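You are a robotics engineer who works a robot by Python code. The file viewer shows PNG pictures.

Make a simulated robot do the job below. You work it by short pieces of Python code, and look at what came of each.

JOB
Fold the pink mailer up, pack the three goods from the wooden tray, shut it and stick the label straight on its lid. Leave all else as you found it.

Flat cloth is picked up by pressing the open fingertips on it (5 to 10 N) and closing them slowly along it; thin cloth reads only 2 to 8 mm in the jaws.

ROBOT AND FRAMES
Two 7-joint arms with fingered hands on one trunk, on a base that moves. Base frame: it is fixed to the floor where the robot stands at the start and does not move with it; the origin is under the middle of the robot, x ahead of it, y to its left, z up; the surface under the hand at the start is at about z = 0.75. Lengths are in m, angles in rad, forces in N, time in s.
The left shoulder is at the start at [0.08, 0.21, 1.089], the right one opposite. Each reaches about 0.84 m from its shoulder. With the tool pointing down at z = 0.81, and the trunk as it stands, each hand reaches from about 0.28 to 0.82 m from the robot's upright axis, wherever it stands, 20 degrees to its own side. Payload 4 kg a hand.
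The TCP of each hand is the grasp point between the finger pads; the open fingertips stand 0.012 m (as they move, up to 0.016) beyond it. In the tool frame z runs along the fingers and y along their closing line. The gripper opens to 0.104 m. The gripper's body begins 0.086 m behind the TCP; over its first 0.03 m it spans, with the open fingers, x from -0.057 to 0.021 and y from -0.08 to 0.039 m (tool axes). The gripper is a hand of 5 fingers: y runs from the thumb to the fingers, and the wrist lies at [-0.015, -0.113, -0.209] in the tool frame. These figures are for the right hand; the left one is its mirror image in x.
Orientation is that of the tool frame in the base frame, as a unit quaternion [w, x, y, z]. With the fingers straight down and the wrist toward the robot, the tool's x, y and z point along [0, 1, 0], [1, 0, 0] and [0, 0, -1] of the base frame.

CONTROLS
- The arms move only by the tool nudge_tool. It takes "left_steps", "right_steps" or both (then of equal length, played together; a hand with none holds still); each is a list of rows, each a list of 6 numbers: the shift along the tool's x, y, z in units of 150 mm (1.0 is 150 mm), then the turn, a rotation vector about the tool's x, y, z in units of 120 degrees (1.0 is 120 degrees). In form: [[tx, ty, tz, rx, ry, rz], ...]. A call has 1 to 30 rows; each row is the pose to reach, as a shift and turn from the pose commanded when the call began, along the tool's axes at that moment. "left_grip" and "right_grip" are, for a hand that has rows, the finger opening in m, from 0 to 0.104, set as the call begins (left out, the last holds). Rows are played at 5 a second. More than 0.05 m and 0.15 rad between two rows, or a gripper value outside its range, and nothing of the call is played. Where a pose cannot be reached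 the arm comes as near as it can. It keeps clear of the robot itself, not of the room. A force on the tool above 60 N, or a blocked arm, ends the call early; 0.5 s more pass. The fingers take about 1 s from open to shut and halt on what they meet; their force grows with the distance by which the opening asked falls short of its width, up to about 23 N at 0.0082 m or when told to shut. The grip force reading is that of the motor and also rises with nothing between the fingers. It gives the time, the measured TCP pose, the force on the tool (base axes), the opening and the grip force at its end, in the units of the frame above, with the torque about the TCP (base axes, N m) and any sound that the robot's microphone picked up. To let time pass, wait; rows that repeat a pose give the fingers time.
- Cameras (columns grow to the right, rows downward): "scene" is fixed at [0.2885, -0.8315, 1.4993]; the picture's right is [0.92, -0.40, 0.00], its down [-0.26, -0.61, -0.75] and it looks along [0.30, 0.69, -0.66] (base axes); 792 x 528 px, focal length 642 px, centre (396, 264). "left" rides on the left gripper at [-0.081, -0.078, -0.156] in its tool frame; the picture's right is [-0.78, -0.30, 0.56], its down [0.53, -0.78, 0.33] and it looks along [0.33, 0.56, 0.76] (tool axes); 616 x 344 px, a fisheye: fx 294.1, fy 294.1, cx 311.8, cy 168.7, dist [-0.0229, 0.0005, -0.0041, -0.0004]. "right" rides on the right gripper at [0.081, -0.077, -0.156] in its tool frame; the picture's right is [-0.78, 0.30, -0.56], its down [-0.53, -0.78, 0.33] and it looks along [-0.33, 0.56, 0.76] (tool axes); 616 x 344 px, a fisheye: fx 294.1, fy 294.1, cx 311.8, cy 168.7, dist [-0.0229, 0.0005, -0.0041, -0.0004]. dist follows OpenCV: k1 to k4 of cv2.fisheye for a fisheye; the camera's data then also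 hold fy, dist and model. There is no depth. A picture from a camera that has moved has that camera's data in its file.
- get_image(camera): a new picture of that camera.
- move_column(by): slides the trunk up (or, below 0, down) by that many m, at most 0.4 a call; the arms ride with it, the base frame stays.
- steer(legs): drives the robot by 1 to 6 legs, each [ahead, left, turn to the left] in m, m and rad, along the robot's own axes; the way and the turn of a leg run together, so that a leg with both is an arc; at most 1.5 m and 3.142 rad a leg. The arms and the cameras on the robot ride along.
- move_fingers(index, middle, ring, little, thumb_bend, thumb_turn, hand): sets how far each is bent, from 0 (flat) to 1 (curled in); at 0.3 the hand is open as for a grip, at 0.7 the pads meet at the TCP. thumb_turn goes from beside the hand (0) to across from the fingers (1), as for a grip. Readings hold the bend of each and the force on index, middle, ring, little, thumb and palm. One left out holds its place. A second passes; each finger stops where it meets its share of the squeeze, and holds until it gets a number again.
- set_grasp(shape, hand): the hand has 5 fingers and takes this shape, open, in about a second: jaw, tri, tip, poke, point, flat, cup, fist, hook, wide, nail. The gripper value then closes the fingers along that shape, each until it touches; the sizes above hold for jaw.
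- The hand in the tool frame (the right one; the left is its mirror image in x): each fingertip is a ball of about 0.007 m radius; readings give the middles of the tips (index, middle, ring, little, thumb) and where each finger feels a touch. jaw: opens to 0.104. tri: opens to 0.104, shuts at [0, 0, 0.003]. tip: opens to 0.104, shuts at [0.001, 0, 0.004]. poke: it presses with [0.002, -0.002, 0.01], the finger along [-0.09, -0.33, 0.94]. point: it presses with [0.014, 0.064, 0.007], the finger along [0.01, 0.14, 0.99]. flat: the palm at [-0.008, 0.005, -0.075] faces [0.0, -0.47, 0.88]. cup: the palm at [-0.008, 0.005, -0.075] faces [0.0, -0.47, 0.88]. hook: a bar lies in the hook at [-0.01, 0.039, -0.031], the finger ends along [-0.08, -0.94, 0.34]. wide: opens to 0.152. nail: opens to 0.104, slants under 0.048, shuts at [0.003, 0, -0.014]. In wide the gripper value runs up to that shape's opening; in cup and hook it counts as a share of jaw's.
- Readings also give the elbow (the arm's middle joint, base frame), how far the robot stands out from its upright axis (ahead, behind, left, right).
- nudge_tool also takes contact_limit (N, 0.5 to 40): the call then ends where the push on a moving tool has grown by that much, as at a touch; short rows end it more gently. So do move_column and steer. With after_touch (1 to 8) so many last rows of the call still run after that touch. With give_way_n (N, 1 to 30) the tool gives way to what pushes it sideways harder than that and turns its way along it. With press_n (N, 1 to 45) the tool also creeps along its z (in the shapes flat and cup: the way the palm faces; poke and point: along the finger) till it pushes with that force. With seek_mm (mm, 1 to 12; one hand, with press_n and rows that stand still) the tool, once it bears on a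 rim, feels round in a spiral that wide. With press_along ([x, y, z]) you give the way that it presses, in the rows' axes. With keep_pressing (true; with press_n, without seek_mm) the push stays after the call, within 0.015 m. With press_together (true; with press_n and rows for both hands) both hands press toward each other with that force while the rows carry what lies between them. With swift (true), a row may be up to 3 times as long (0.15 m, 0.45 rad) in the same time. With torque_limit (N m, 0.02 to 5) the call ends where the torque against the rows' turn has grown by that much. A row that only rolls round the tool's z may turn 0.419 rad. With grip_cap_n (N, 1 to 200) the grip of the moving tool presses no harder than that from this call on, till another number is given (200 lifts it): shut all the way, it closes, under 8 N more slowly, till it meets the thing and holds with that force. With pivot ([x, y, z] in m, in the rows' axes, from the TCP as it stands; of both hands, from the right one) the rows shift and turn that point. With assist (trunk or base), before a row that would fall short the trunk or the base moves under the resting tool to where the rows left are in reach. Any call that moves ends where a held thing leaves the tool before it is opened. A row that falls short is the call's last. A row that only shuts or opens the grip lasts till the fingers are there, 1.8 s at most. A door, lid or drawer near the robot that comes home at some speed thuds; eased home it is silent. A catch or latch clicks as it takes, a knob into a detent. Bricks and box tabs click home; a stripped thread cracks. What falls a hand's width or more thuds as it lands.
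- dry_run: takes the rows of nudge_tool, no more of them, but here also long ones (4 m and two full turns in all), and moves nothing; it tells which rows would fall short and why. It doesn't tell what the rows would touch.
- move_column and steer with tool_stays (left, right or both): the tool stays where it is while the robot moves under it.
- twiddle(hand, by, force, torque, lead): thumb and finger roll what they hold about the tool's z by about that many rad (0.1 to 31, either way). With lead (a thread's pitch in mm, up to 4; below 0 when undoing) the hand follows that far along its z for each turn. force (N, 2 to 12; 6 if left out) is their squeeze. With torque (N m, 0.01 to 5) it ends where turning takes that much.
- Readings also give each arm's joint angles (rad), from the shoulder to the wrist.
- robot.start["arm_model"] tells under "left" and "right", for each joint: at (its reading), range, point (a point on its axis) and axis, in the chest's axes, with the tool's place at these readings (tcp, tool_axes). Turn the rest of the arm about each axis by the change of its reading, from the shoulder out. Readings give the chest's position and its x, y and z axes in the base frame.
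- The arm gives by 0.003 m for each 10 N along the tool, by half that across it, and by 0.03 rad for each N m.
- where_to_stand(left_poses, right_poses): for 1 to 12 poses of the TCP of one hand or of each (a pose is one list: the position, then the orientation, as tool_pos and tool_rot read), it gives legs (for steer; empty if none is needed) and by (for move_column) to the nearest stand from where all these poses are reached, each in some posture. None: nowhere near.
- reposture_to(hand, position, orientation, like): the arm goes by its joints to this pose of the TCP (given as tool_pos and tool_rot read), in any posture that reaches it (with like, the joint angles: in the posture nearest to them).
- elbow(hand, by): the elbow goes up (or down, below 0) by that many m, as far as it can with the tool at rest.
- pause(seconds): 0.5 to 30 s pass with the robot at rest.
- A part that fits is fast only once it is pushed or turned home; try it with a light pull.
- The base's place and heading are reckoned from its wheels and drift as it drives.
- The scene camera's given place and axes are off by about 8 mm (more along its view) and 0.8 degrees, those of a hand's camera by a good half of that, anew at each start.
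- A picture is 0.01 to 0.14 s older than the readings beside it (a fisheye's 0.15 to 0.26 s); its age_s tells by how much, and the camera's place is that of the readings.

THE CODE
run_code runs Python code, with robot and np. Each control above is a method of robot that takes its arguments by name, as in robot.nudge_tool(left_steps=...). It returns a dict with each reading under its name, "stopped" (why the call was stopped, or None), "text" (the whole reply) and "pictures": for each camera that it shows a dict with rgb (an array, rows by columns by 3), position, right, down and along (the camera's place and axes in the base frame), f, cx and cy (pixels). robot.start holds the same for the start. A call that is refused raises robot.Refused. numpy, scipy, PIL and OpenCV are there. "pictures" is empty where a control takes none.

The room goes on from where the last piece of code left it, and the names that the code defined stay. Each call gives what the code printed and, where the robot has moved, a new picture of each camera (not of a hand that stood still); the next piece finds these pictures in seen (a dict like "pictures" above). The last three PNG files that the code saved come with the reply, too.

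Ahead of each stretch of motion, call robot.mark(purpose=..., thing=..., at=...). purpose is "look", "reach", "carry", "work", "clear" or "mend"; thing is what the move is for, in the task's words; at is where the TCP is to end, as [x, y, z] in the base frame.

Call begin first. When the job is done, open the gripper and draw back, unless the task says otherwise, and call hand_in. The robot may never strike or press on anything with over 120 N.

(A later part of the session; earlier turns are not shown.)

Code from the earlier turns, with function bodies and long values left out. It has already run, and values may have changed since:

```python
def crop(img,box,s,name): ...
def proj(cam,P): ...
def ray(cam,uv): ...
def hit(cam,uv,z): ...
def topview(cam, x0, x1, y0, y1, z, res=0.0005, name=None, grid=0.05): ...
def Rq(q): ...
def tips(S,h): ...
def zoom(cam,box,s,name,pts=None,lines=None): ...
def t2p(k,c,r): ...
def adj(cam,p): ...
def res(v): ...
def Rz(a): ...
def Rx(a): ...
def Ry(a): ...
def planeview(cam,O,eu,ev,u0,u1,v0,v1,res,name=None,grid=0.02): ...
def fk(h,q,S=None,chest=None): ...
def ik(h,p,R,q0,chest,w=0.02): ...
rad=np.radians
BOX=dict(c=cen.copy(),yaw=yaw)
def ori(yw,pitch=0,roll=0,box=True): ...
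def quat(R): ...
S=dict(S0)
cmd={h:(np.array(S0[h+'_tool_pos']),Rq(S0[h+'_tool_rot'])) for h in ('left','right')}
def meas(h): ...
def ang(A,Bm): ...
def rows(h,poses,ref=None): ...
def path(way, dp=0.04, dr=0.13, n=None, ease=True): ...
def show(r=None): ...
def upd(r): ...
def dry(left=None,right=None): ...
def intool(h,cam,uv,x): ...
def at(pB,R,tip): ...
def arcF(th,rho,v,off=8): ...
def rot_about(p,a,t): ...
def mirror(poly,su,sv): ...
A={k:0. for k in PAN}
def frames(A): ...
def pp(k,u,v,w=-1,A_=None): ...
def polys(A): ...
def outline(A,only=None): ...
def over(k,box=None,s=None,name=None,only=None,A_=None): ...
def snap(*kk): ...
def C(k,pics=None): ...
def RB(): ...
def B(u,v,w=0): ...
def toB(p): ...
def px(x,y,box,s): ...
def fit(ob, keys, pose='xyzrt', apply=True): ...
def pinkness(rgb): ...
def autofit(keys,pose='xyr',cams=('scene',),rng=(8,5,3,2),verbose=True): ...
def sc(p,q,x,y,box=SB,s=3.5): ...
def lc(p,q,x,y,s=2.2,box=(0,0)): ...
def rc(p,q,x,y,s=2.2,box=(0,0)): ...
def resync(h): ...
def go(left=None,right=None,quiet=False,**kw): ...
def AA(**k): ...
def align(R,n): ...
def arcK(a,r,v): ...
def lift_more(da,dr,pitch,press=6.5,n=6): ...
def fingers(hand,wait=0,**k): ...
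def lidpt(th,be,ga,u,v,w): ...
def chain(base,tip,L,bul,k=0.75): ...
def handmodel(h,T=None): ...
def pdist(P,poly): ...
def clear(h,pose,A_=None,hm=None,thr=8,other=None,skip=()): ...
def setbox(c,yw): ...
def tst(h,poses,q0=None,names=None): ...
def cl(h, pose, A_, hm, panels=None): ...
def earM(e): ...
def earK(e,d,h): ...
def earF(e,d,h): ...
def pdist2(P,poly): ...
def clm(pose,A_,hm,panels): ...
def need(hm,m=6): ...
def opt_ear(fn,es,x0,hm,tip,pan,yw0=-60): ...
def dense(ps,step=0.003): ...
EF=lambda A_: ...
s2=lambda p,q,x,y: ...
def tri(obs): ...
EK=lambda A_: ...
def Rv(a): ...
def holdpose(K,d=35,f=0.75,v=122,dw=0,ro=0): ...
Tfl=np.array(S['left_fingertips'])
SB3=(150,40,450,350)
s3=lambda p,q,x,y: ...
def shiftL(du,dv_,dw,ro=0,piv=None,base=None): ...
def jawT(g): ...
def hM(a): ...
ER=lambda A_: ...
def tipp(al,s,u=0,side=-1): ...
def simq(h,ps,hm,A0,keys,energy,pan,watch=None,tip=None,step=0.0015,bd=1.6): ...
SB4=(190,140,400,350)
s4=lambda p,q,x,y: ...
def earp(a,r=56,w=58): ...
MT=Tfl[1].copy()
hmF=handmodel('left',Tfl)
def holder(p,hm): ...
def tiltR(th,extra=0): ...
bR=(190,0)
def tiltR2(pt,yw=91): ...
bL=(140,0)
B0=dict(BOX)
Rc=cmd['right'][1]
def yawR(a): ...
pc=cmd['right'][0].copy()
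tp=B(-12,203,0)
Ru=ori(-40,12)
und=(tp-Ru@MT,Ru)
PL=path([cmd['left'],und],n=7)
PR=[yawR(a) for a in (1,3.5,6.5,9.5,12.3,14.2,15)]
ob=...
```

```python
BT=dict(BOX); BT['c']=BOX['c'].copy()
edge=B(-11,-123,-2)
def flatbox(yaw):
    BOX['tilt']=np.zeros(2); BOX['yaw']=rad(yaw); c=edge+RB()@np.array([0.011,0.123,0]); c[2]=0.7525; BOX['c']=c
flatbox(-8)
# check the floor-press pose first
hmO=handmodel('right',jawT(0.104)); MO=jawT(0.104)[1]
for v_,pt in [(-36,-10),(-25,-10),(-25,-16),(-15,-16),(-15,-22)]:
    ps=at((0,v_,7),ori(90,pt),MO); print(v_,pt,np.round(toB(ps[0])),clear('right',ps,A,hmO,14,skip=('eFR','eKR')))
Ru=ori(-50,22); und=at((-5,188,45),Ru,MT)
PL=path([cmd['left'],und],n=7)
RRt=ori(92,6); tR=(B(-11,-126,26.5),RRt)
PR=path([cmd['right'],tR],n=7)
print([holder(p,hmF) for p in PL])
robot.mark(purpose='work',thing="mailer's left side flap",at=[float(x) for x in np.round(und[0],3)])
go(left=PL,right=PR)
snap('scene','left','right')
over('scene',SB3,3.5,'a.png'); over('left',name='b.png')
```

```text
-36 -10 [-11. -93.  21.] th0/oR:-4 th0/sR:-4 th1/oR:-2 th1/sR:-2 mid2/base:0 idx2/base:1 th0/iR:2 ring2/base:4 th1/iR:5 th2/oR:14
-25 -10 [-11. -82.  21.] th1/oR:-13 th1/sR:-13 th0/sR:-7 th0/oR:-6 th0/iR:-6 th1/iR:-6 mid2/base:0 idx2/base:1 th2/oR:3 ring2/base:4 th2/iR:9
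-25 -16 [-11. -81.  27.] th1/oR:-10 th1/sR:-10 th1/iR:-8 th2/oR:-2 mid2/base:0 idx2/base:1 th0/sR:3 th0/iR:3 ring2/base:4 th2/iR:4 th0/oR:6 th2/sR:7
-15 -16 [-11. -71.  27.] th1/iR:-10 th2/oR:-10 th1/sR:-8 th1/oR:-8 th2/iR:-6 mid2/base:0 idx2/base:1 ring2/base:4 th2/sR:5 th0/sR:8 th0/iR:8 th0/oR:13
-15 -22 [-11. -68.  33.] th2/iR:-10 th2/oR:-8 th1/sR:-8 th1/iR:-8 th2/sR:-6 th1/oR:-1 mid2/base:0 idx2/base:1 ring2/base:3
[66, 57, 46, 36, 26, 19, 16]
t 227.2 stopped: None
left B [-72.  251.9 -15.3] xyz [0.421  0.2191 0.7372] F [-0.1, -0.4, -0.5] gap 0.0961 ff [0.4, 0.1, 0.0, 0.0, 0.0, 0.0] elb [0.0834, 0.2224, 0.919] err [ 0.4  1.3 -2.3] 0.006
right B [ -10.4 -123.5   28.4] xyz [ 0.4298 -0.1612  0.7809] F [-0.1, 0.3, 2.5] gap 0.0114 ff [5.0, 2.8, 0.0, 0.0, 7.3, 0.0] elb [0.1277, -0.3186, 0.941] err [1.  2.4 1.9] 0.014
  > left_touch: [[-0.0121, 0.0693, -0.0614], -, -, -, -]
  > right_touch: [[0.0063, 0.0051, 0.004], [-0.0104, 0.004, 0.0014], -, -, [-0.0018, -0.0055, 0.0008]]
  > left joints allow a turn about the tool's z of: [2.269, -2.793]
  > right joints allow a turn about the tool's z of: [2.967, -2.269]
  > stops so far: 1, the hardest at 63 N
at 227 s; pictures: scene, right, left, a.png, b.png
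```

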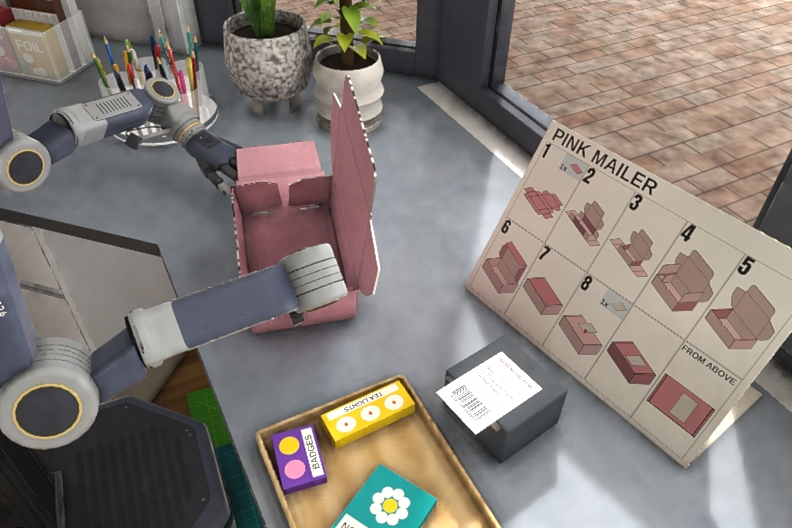

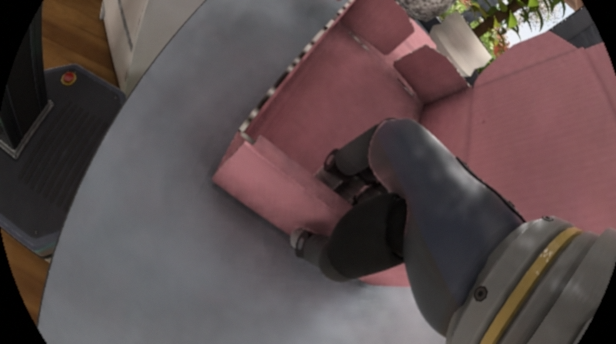

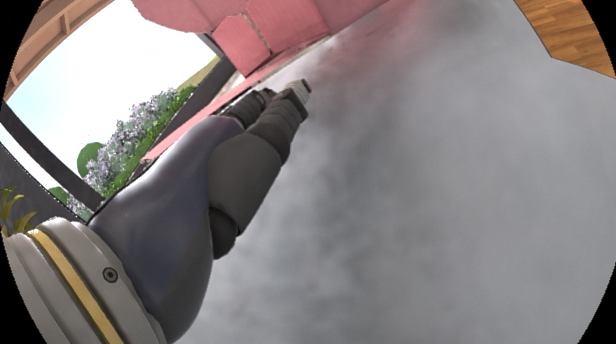

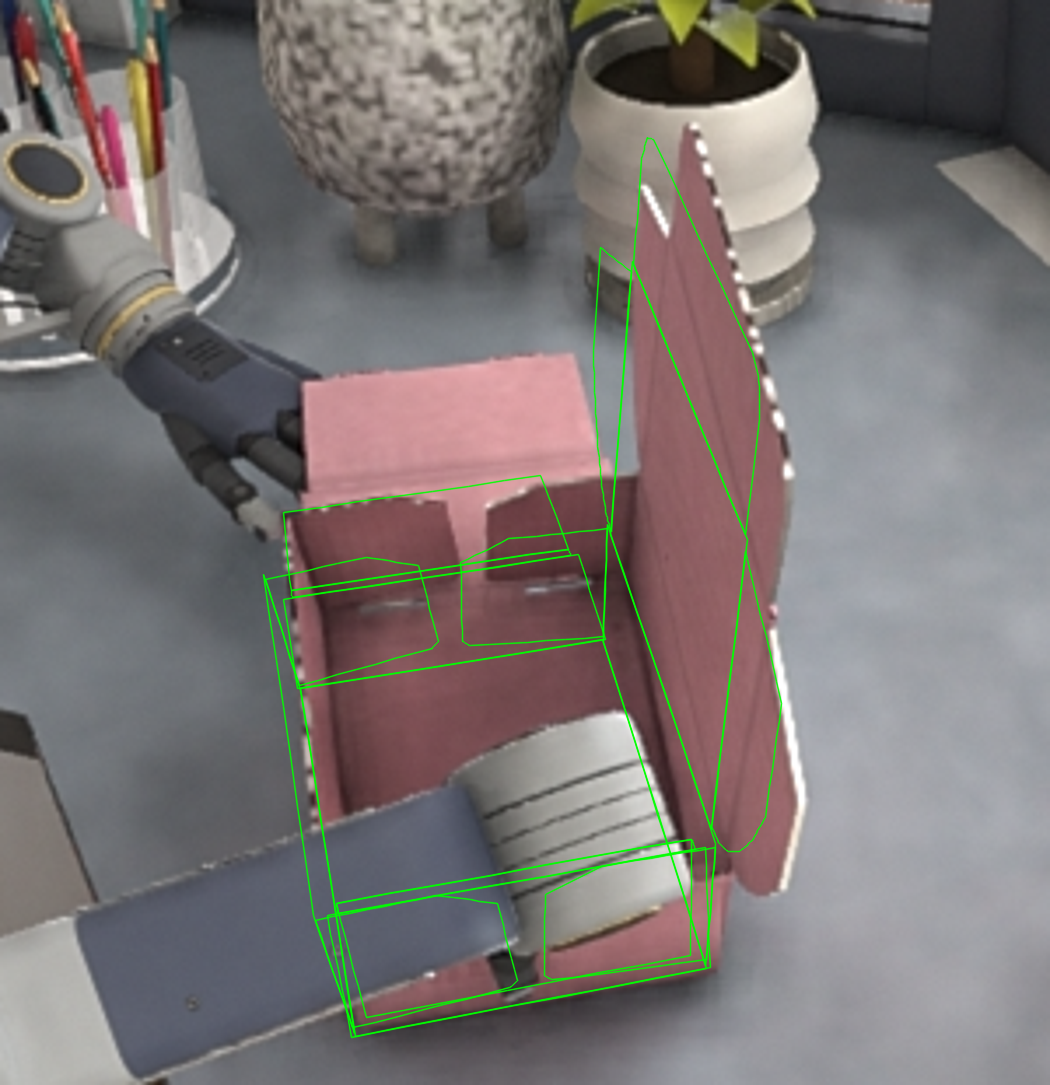

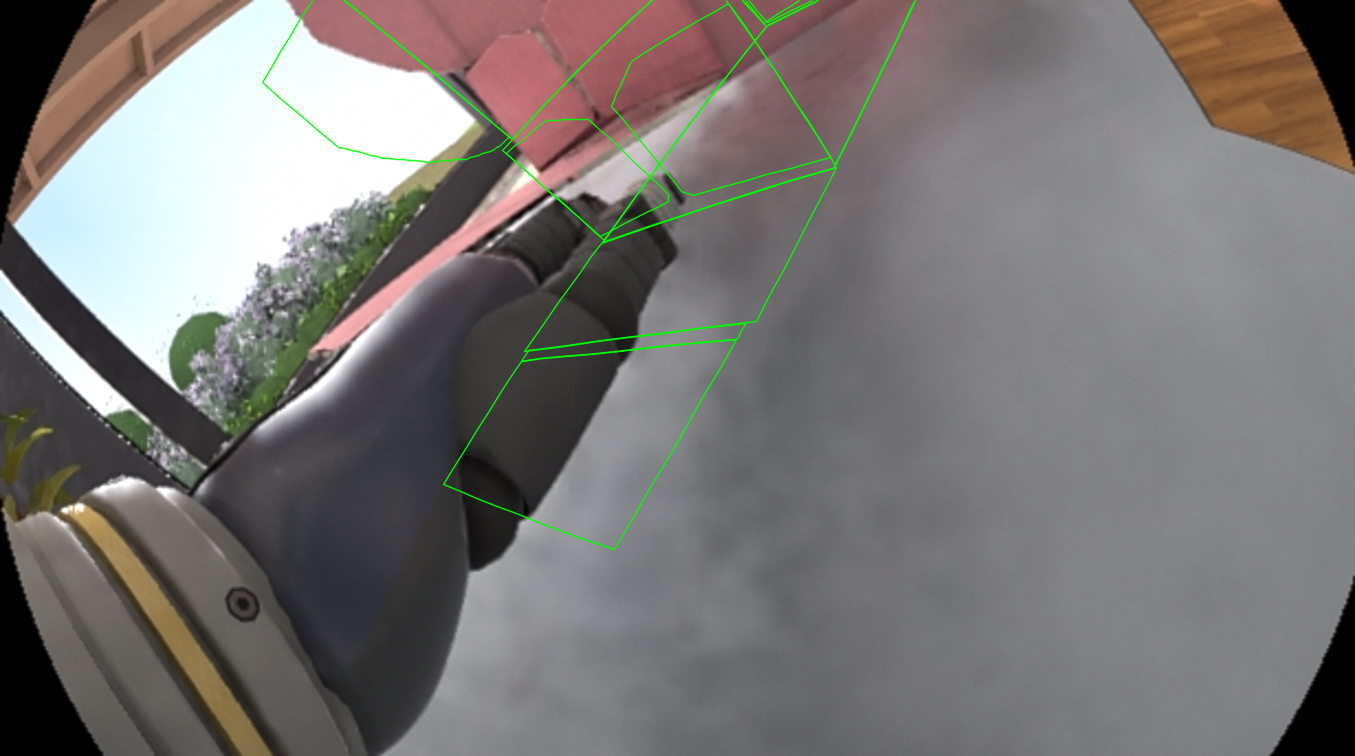

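```python
BOX.update(BT); BOX['c']=BT['c'].copy()
ob=[s3('iL',(-73,278),303,381),s3('iL',(73,278),574,354),s3('F',(-155,121),284,513),s3('eKL',(152,121),636,476),
    s3('base',(-42,117),393,606),s3('base',(42,117),559,585),s3('oL',(80.5,199),610,459),s3('oR',(80.5,-123,-2),722,976),s3('oR',(-80.5,-123,-2),356,1031),
    rc('oR',(-80.5,-123,-2),468,397)]
fit(ob,['oL'],pose='xyzrt')
edge=B(-11,-123,-2); flatbox(np.degrees(BOX['yaw']))
Rh=ori(90,-14)
top=at((0,-47,25),Rh,MO); low=at((0,-47,2),Rh,MO)
print(np.round(toB(meas('right')[0]),1),np.round(toB(top[0])),clear('right',at((0,-47,7),Rh,MO),A,hmO,14,skip=('eFR','eKR')))
PR=path([cmd['right'],top],n=5)+[at((0,-47,w),Rh,MO) for w in (20,14,9,5,2.5,2)]
robot.mark(purpose='work',thing="mailer's floor (hold it down)",at=[float(x) for x in np.round(low[0],3)])
go(right=PR,right_grip=0.104,grip_cap_n=200)
print(np.round(toB(tips(S,'right')),1)); print(np.round(toB(tips(S,'left')),1))
snap('scene','left','right')
A['oL']=42
over('scene',SB3,3.5,'a.png'); over('left',name='b.png')
```

```text
c [ 0.4676 -0.0385  0.7714] yaw -10.9 tilt [12.4 -0.3] {'oL': np.float64(2.1)} res [0.5 0.4 0.5 0.9 0.3 0.3 0.5 1.3 1.4 0.4]
[ -14.1 -130.9   28.4] [ -11. -103.   43.] mid2/base:0 idx2/base:1 ring2/base:4 th0/oR:5 th0/sR:5 th1/oR:5 th1/sR:5 th0/iR:10 th1/iR:12
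t 229.9 stopped: None
left B [-94.7 240.4 -15. ] xyz [0.4206 0.2186 0.7375] F [0.1, 1.3, -2.1] gap 0.0002 ff [2.5, 0.0, 0.0, 0.1, 0.0, 0.0] elb [0.0822, 0.2173, 0.919] err [ 0.   0.8 -2. ] 0.009
right B [  -9.6 -101.    25.3] xyz [ 0.4399 -0.1327  0.7778] F [-2.6, -3.8, 13.2] gap 0.0949 ff [0.1, 13.5, 0.0, 0.0, 0.0, 0.0] elb [0.1688, -0.324, 0.9594] err [1.8 2.  5.1] 0.024
  > left_touch: [[-0.016, 0.1019, -0.022], -, -, -, -]
  > right_touch: [-, [-0.0075, 0.058, 0.0123], -, -, -]
  > right joints allow a turn about the tool's z of: [2.618, -2.443]
  > stops so far: 1, the hardest at 63 N
[[ -14.2  -44.     8. ]
 [   1.3  -46.6    9.2]
 [  17.4  -42.4   11.8]
 [  34.2  -41.3   32.2]
 [  -9.9 -159.3   36.6]]
[[ -48.7  174.6   39.2]
 [ -24.3  180.8   42. ]
 [ -14.   202.3   43.3]
 [ -16.3  236.5   45.6]
 [-101.2  187.4   49.2]]
at 230 s; pictures: scene, right, left, a.png, b.png
```

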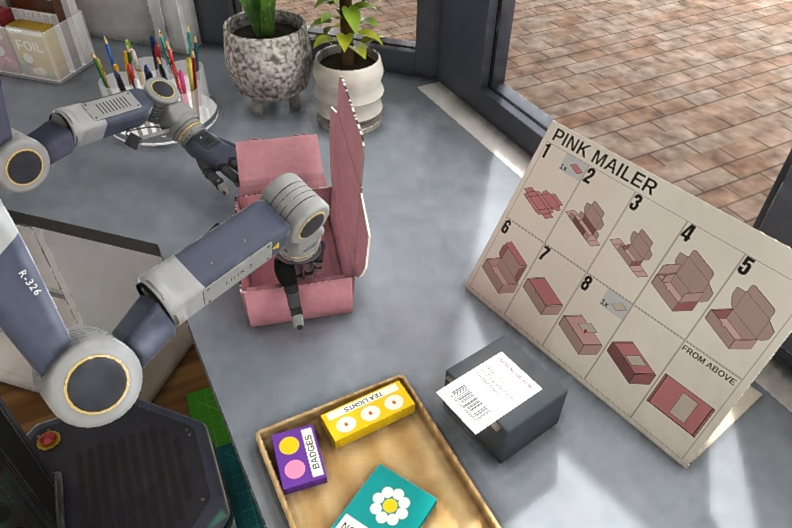

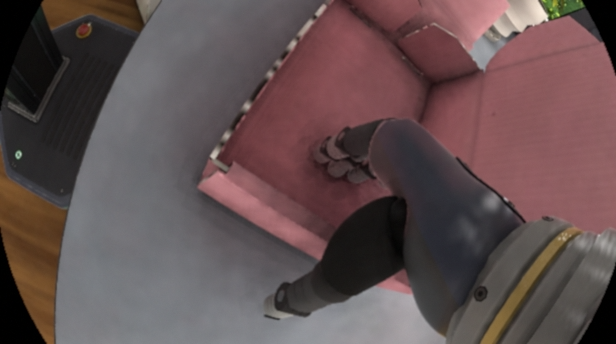

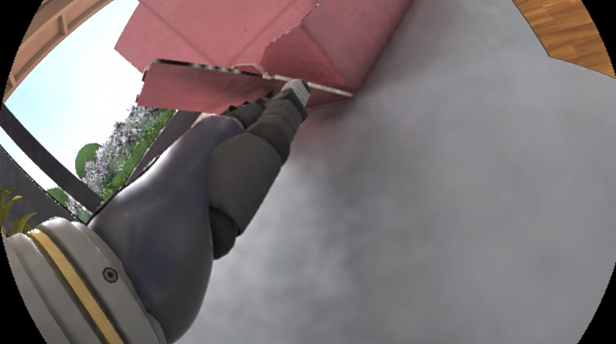

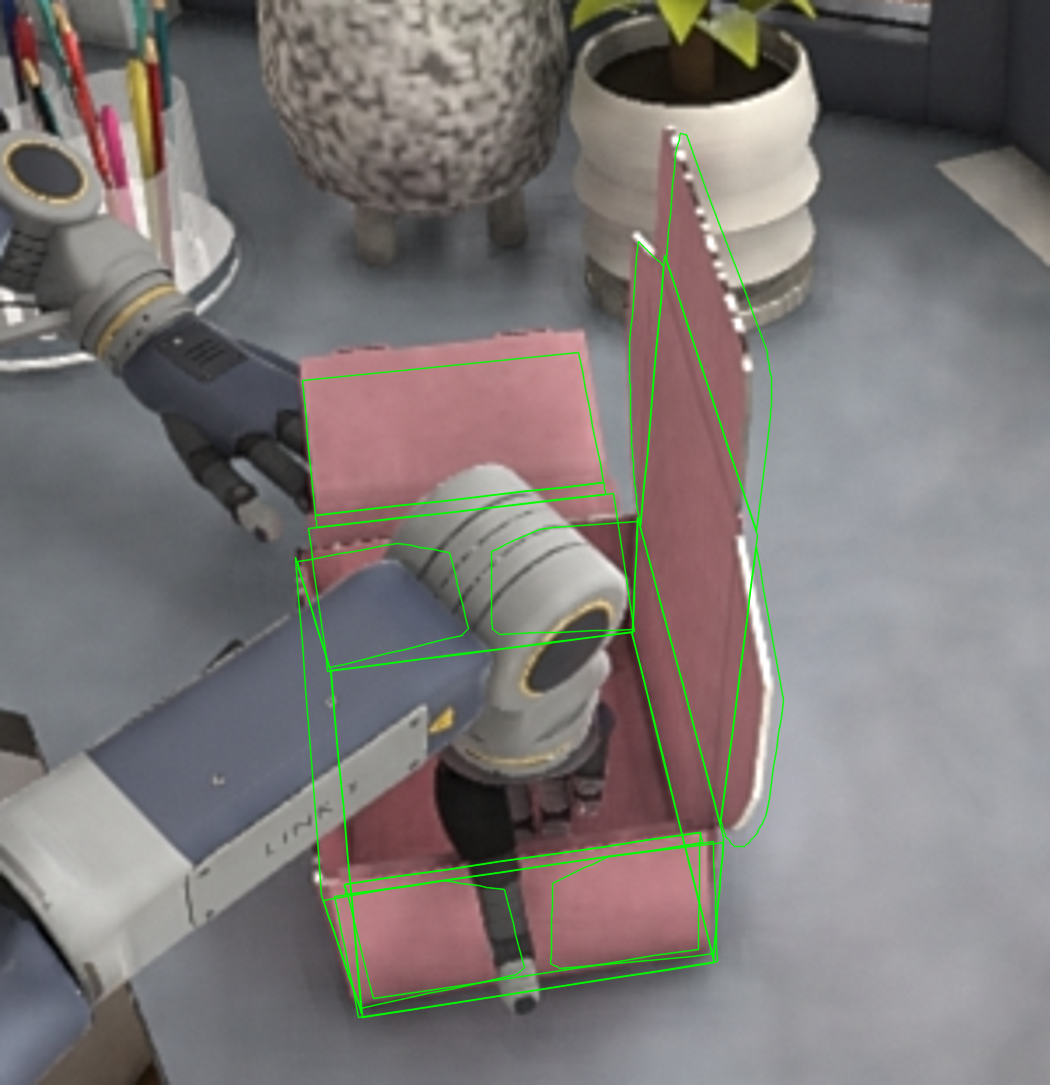

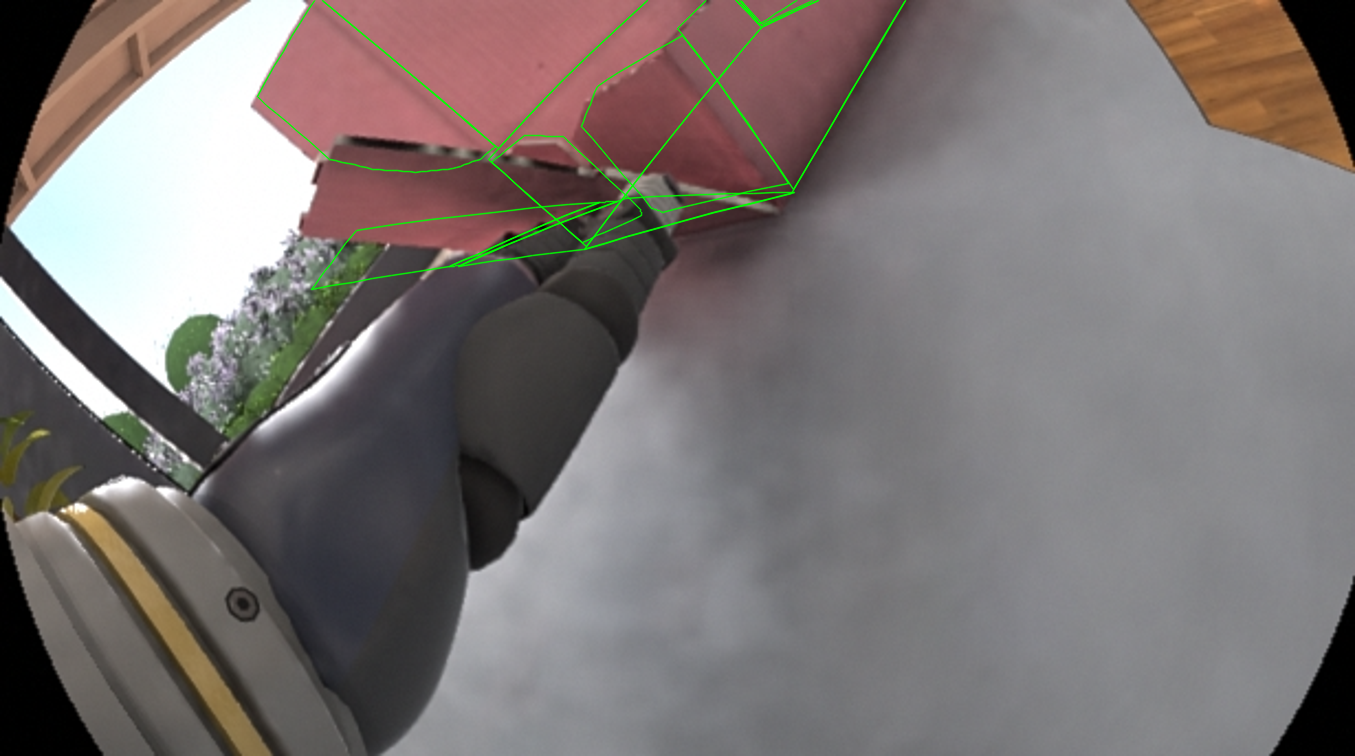

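```python
ob=[s3('iL',(-73,278),301,358),s3('iL',(73,278),583,333),s3('F',(-155,121),299,551),s3('eKL',(152,121),637,516),s3('F',(-155,-121),319,878),
    s3('oR',(80.5,-123,-2),714,957),s3('oR',(-80.5,-123,-2),359,1001),
    lc('iL',(-73,278),336,140),lc('oL',(-80.5,123,-1),778,211),lc('F',(-155,121),661,54),lc('dL',(279,179),253,103),
    ('right','oR',(-80.5,-123,-2),(198,187)),('right','F',(-155,-121),(213,160))]
fit(ob,['oL','lid','F'],pose='xyzrt')
print(np.round(toB(tips(S,'right')),1)); print(np.round(toB(tips(S,'left')),1))
over('scene',SB3,3.5,'a.png'); over('left',name='b.png'); over('right',name='c.png')
```

```text
c [ 0.4704 -0.0262  0.7508] yaw -11.6 tilt [-0.1  0.2] {'oL': np.float64(54.4), 'lid': np.float64(2.8), 'F': np.float64(84.2)} res [1.1 1.  1.3 0.6 0.6 1.3 1.6 0.1 2.3 1.9 2.5 0.5 0.2]
[[ -13.9  -53.5    9.5]
 [   1.7  -55.9   10.8]
 [  17.8  -51.5   13.5]
 [  34.4  -50.2   33.9]
 [  -8.1 -168.7   38. ]]
[[ -51.3  164.6   41. ]
 [ -27.   171.1   43.9]
 [ -17.   192.7   45.2]
 [ -19.7  226.9   47.6]
 [-104.   176.7   50.8]]
at 230 s; pictures: a.png, b.png, c.png
```

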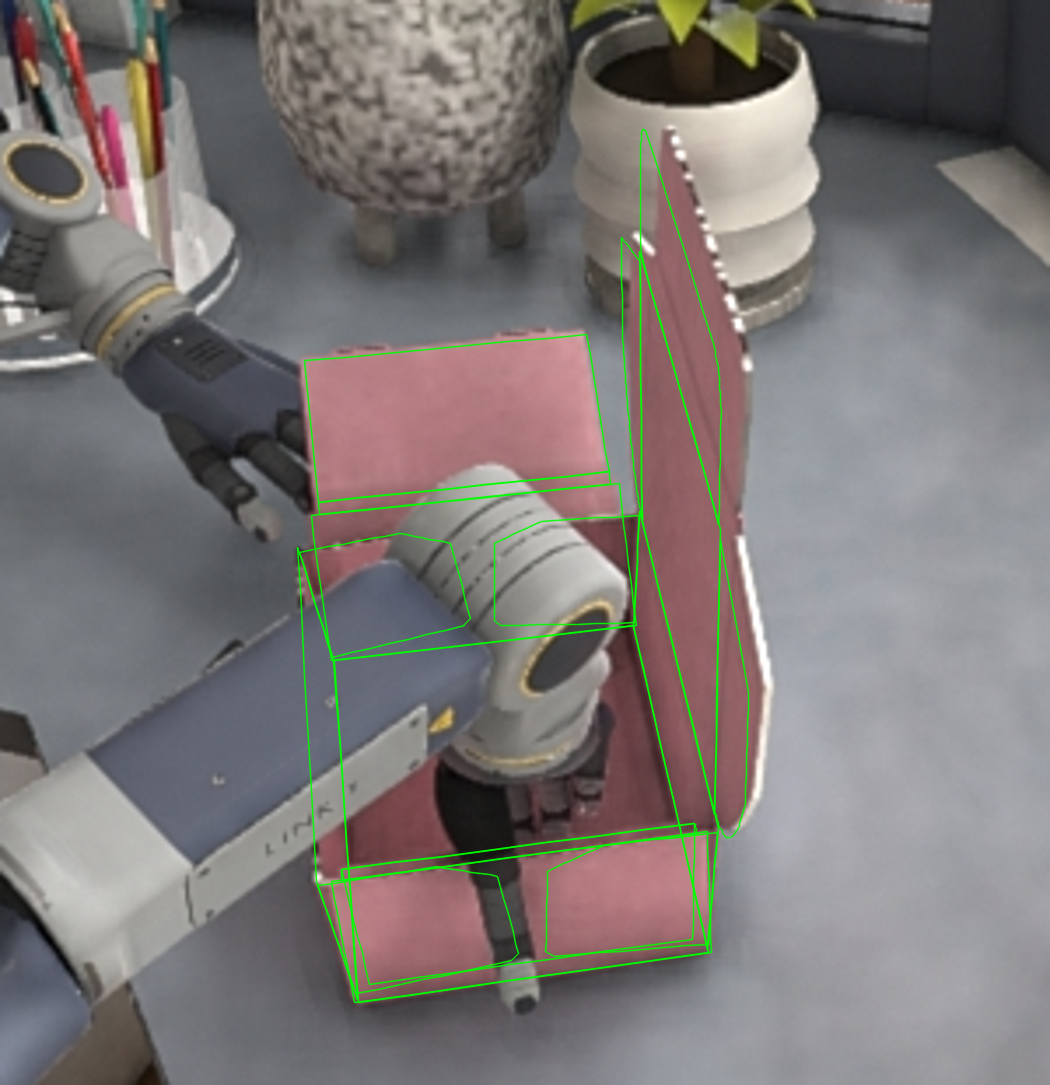

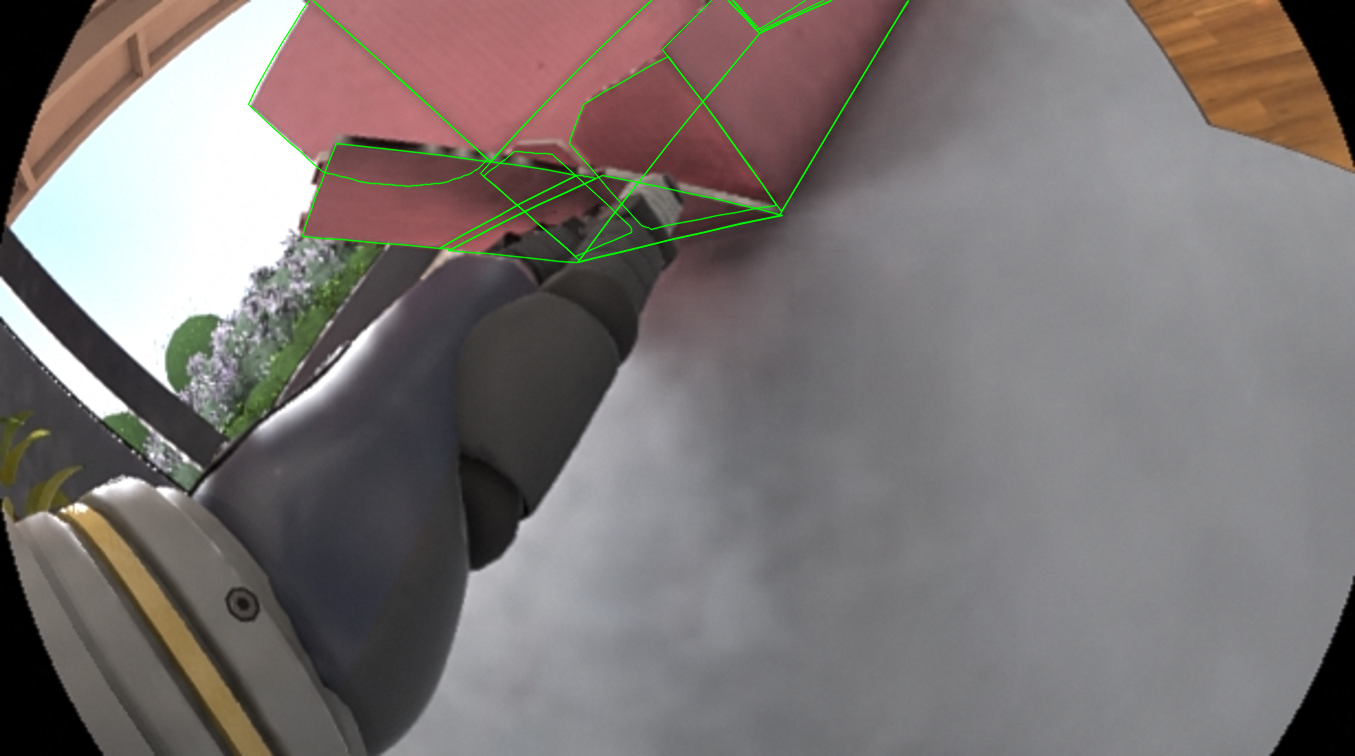

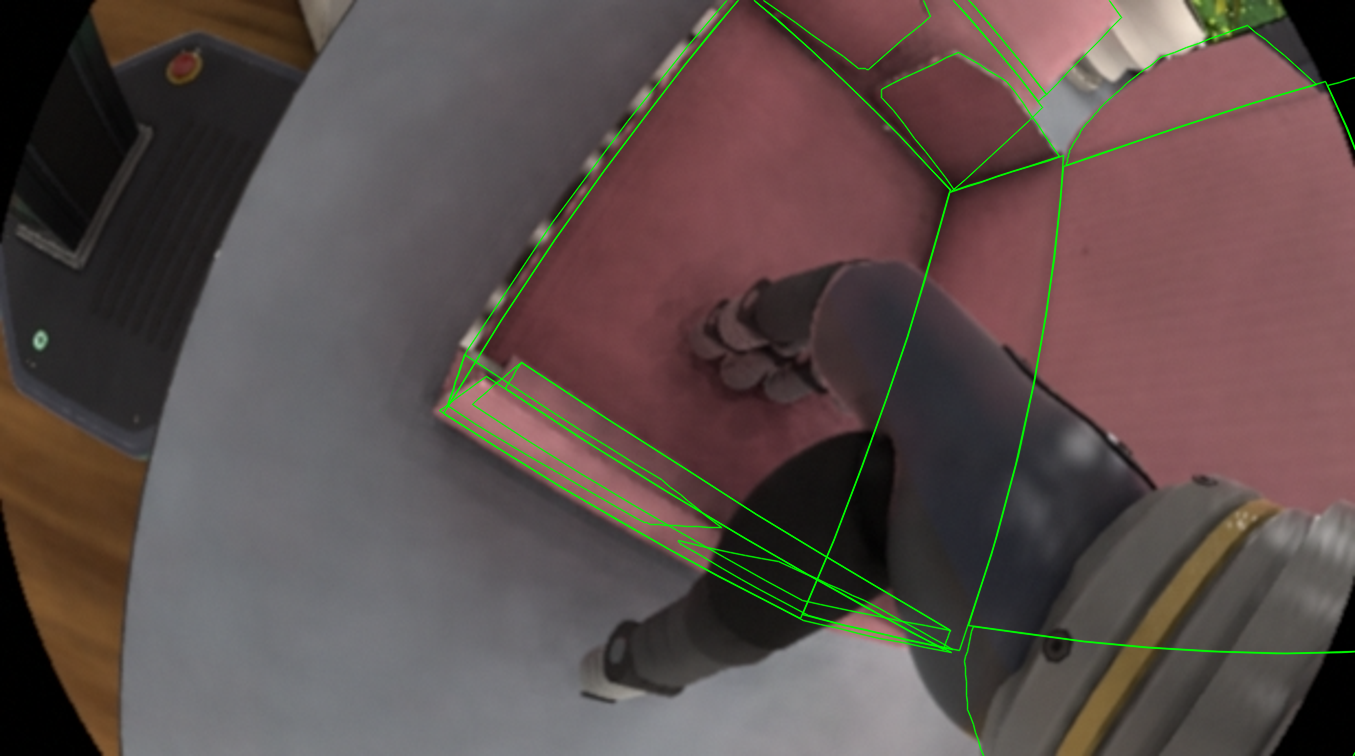

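```python
BOX['tilt']=np.zeros(2); BOX['c'][2]=0.7525; A['lid']=-1
fit(ob[:-3]+ob[-2:],['oL','F'],pose='xyr')
t0=toB(tips(S,'left')[1]); print(np.round(t0,1))
way=[cmd['left'],at((-16,160,72),ori(-62,20),MT),at((-5,144,99),ori(-80,17),MT),at((0,130.5,114),ori(-90,14),MT)]
PL=path(way)
def flapang(p,T):
    X=toB(p[0]+T@p[1].T); X=X[np.abs(X[:,0])<80]; r=np.hypot(X[:,1]-123,X[:,2]+1); return np.max(np.degrees(np.arctan2(X[:,2]+1,X[:,1]-123)+np.arcsin(8.5/r)))
for p in PL:
    a=flapang(p,Tfl); print(np.round(toB(p[0]+p[1]@MT)),round(a),clear('left',p,AA(oL=min(a,90)),hmF,4),holder(p,hmF))
dry(left=PL)
```

```text
c [ 0.4703 -0.0265  0.7525] yaw -11.6 tilt [0. 0.] {'oL': np.float64(53.7), 'F': np.float64(84.3)} res [0.4 0.8 1.9 1.  0.5 1.9 1.5 1.7 0.9 4.1 0.6 0.5]
[-26.6 171.5  42. ]
[-25. 169.  50.] 60 idx2/oL:1 12
[-21. 165.  60.] 65 idx2/oL:1 idx2/sL:1 9
[-16. 160.  71.] 70 idx2/sL:0 idx2/iL:1 mid2/sL:2 idx2/oL:2 mid2/iL:2 mid2/oL:3 15
[-12. 155.  82.] 74 mid2/iL:0 idx2/iL:2 mid2/sL:2 31
[ -8. 148.  92.] 80 mid2/iL:0 55
[ -4. 142. 102.] 84 mid2/iL:0 84
[ -1. 134. 110.] 89 mid2/iL:1 99
[ -0. 130. 114.] 90 mid2/iL:-1 106
every row is in reach
left fingertips at the last pose, as now bent (base frame): [[0.476, 0.116, 0.868], [0.496, 0.102, 0.865], [0.519, 0.108, 0.868], [0.545, 0.127, 0.874], [0.456, 0.167, 0.88]]
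at 233 s; pictures: scene, left
```

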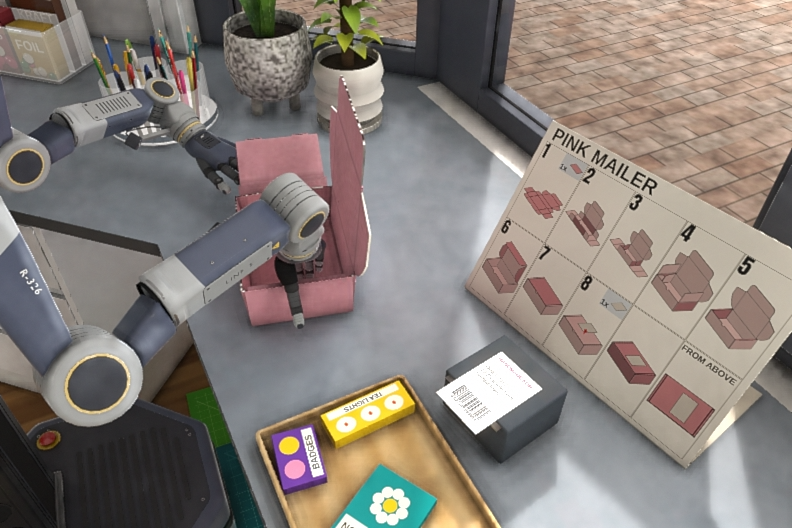

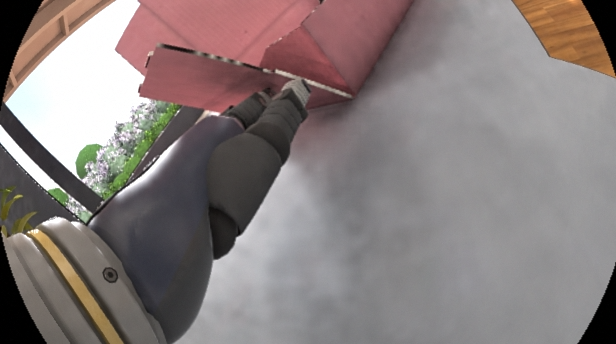

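```python
snap('scene','left','right'); upd(robot.get_image(camera='scene')); show()
way=[cmd['left'],at((-18,156,68),ori(-47,18),MT),at((-10,143,94),ori(-62,14),MT),at((0,130.5,114),ori(-90,14),MT)]
PL=path(way)
print([(round(flapang(p,Tfl)),holder(p,hmF)) for p in PL])
robot.mark(purpose='work',thing="mailer's left side wall",at=[float(x) for x in np.round(PL[-1][0],3)])
go(left=PL)
snap('scene','left','right'); A['oL']=90
over('scene',SB3,3.5,'a.png'); over('left',name='b.png'); over('right',name='c.png')
```

```text
t 229.9 stopped: None
left B [-97.7 230.1 -15. ] xyz [0.4206 0.2186 0.7375] F [0.1, 1.3, -2.1] gap 0.0002 ff [2.5, 0.0, 0.0, 0.1, 0.0, 0.0] elb [0.0822, 0.2173, 0.919] err [ 0.   0.8 -2. ] 0.009
right B [  -8.4 -110.2   25.3] xyz [ 0.4399 -0.1327  0.7778] F [-2.6, -3.8, 13.2] gap 0.0949 ff [0.1, 13.5, 0.0, 0.0, 0.0, 0.0] elb [0.1688, -0.324, 0.9594] err [1.8 2.  5.1] 0.024
  > taken
[(69, 27), (79, 36), (82, 37), (84, 45), (86, 56), (88, 72), (89, 94), (90, 103), (90, 106)]
t 237.5 stopped: None
left B [-11.6 230.2  69.6] xyz [0.505  0.2014 0.8221] F [0.1, -0.3, -0.2] gap 0.0002 ff [0.1, 0.8, 0.1, 0.0, 0.0, 0.0] elb [0.2525, 0.3111, 0.9966] err [-0.   1.4  0.3] 0.005
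right B [  -7.5 -109.9   24.7] xyz [ 0.4409 -0.1326  0.7772] F [0.3, -0.8, 11.1] gap 0.0951 ff [0.1, 10.8, 0.0, 0.0, 0.0, 0.0] elb [0.1683, -0.3228, 0.9547] err [2.8 2.1 4.5] 0.027
  > left_touch: [-, [0.0115, 0.1136, -0.0192], -, -, -]
  > right_touch: [-, [-0.0101, 0.0615, 0.0112], -, -, -]
  > left joints allow a turn about the tool's z of: [1.222, -3.491]
  > stops so far: 1, the hardest at 63 N
at 238 s; pictures: scene, left, a.png, b.png, c.png
```

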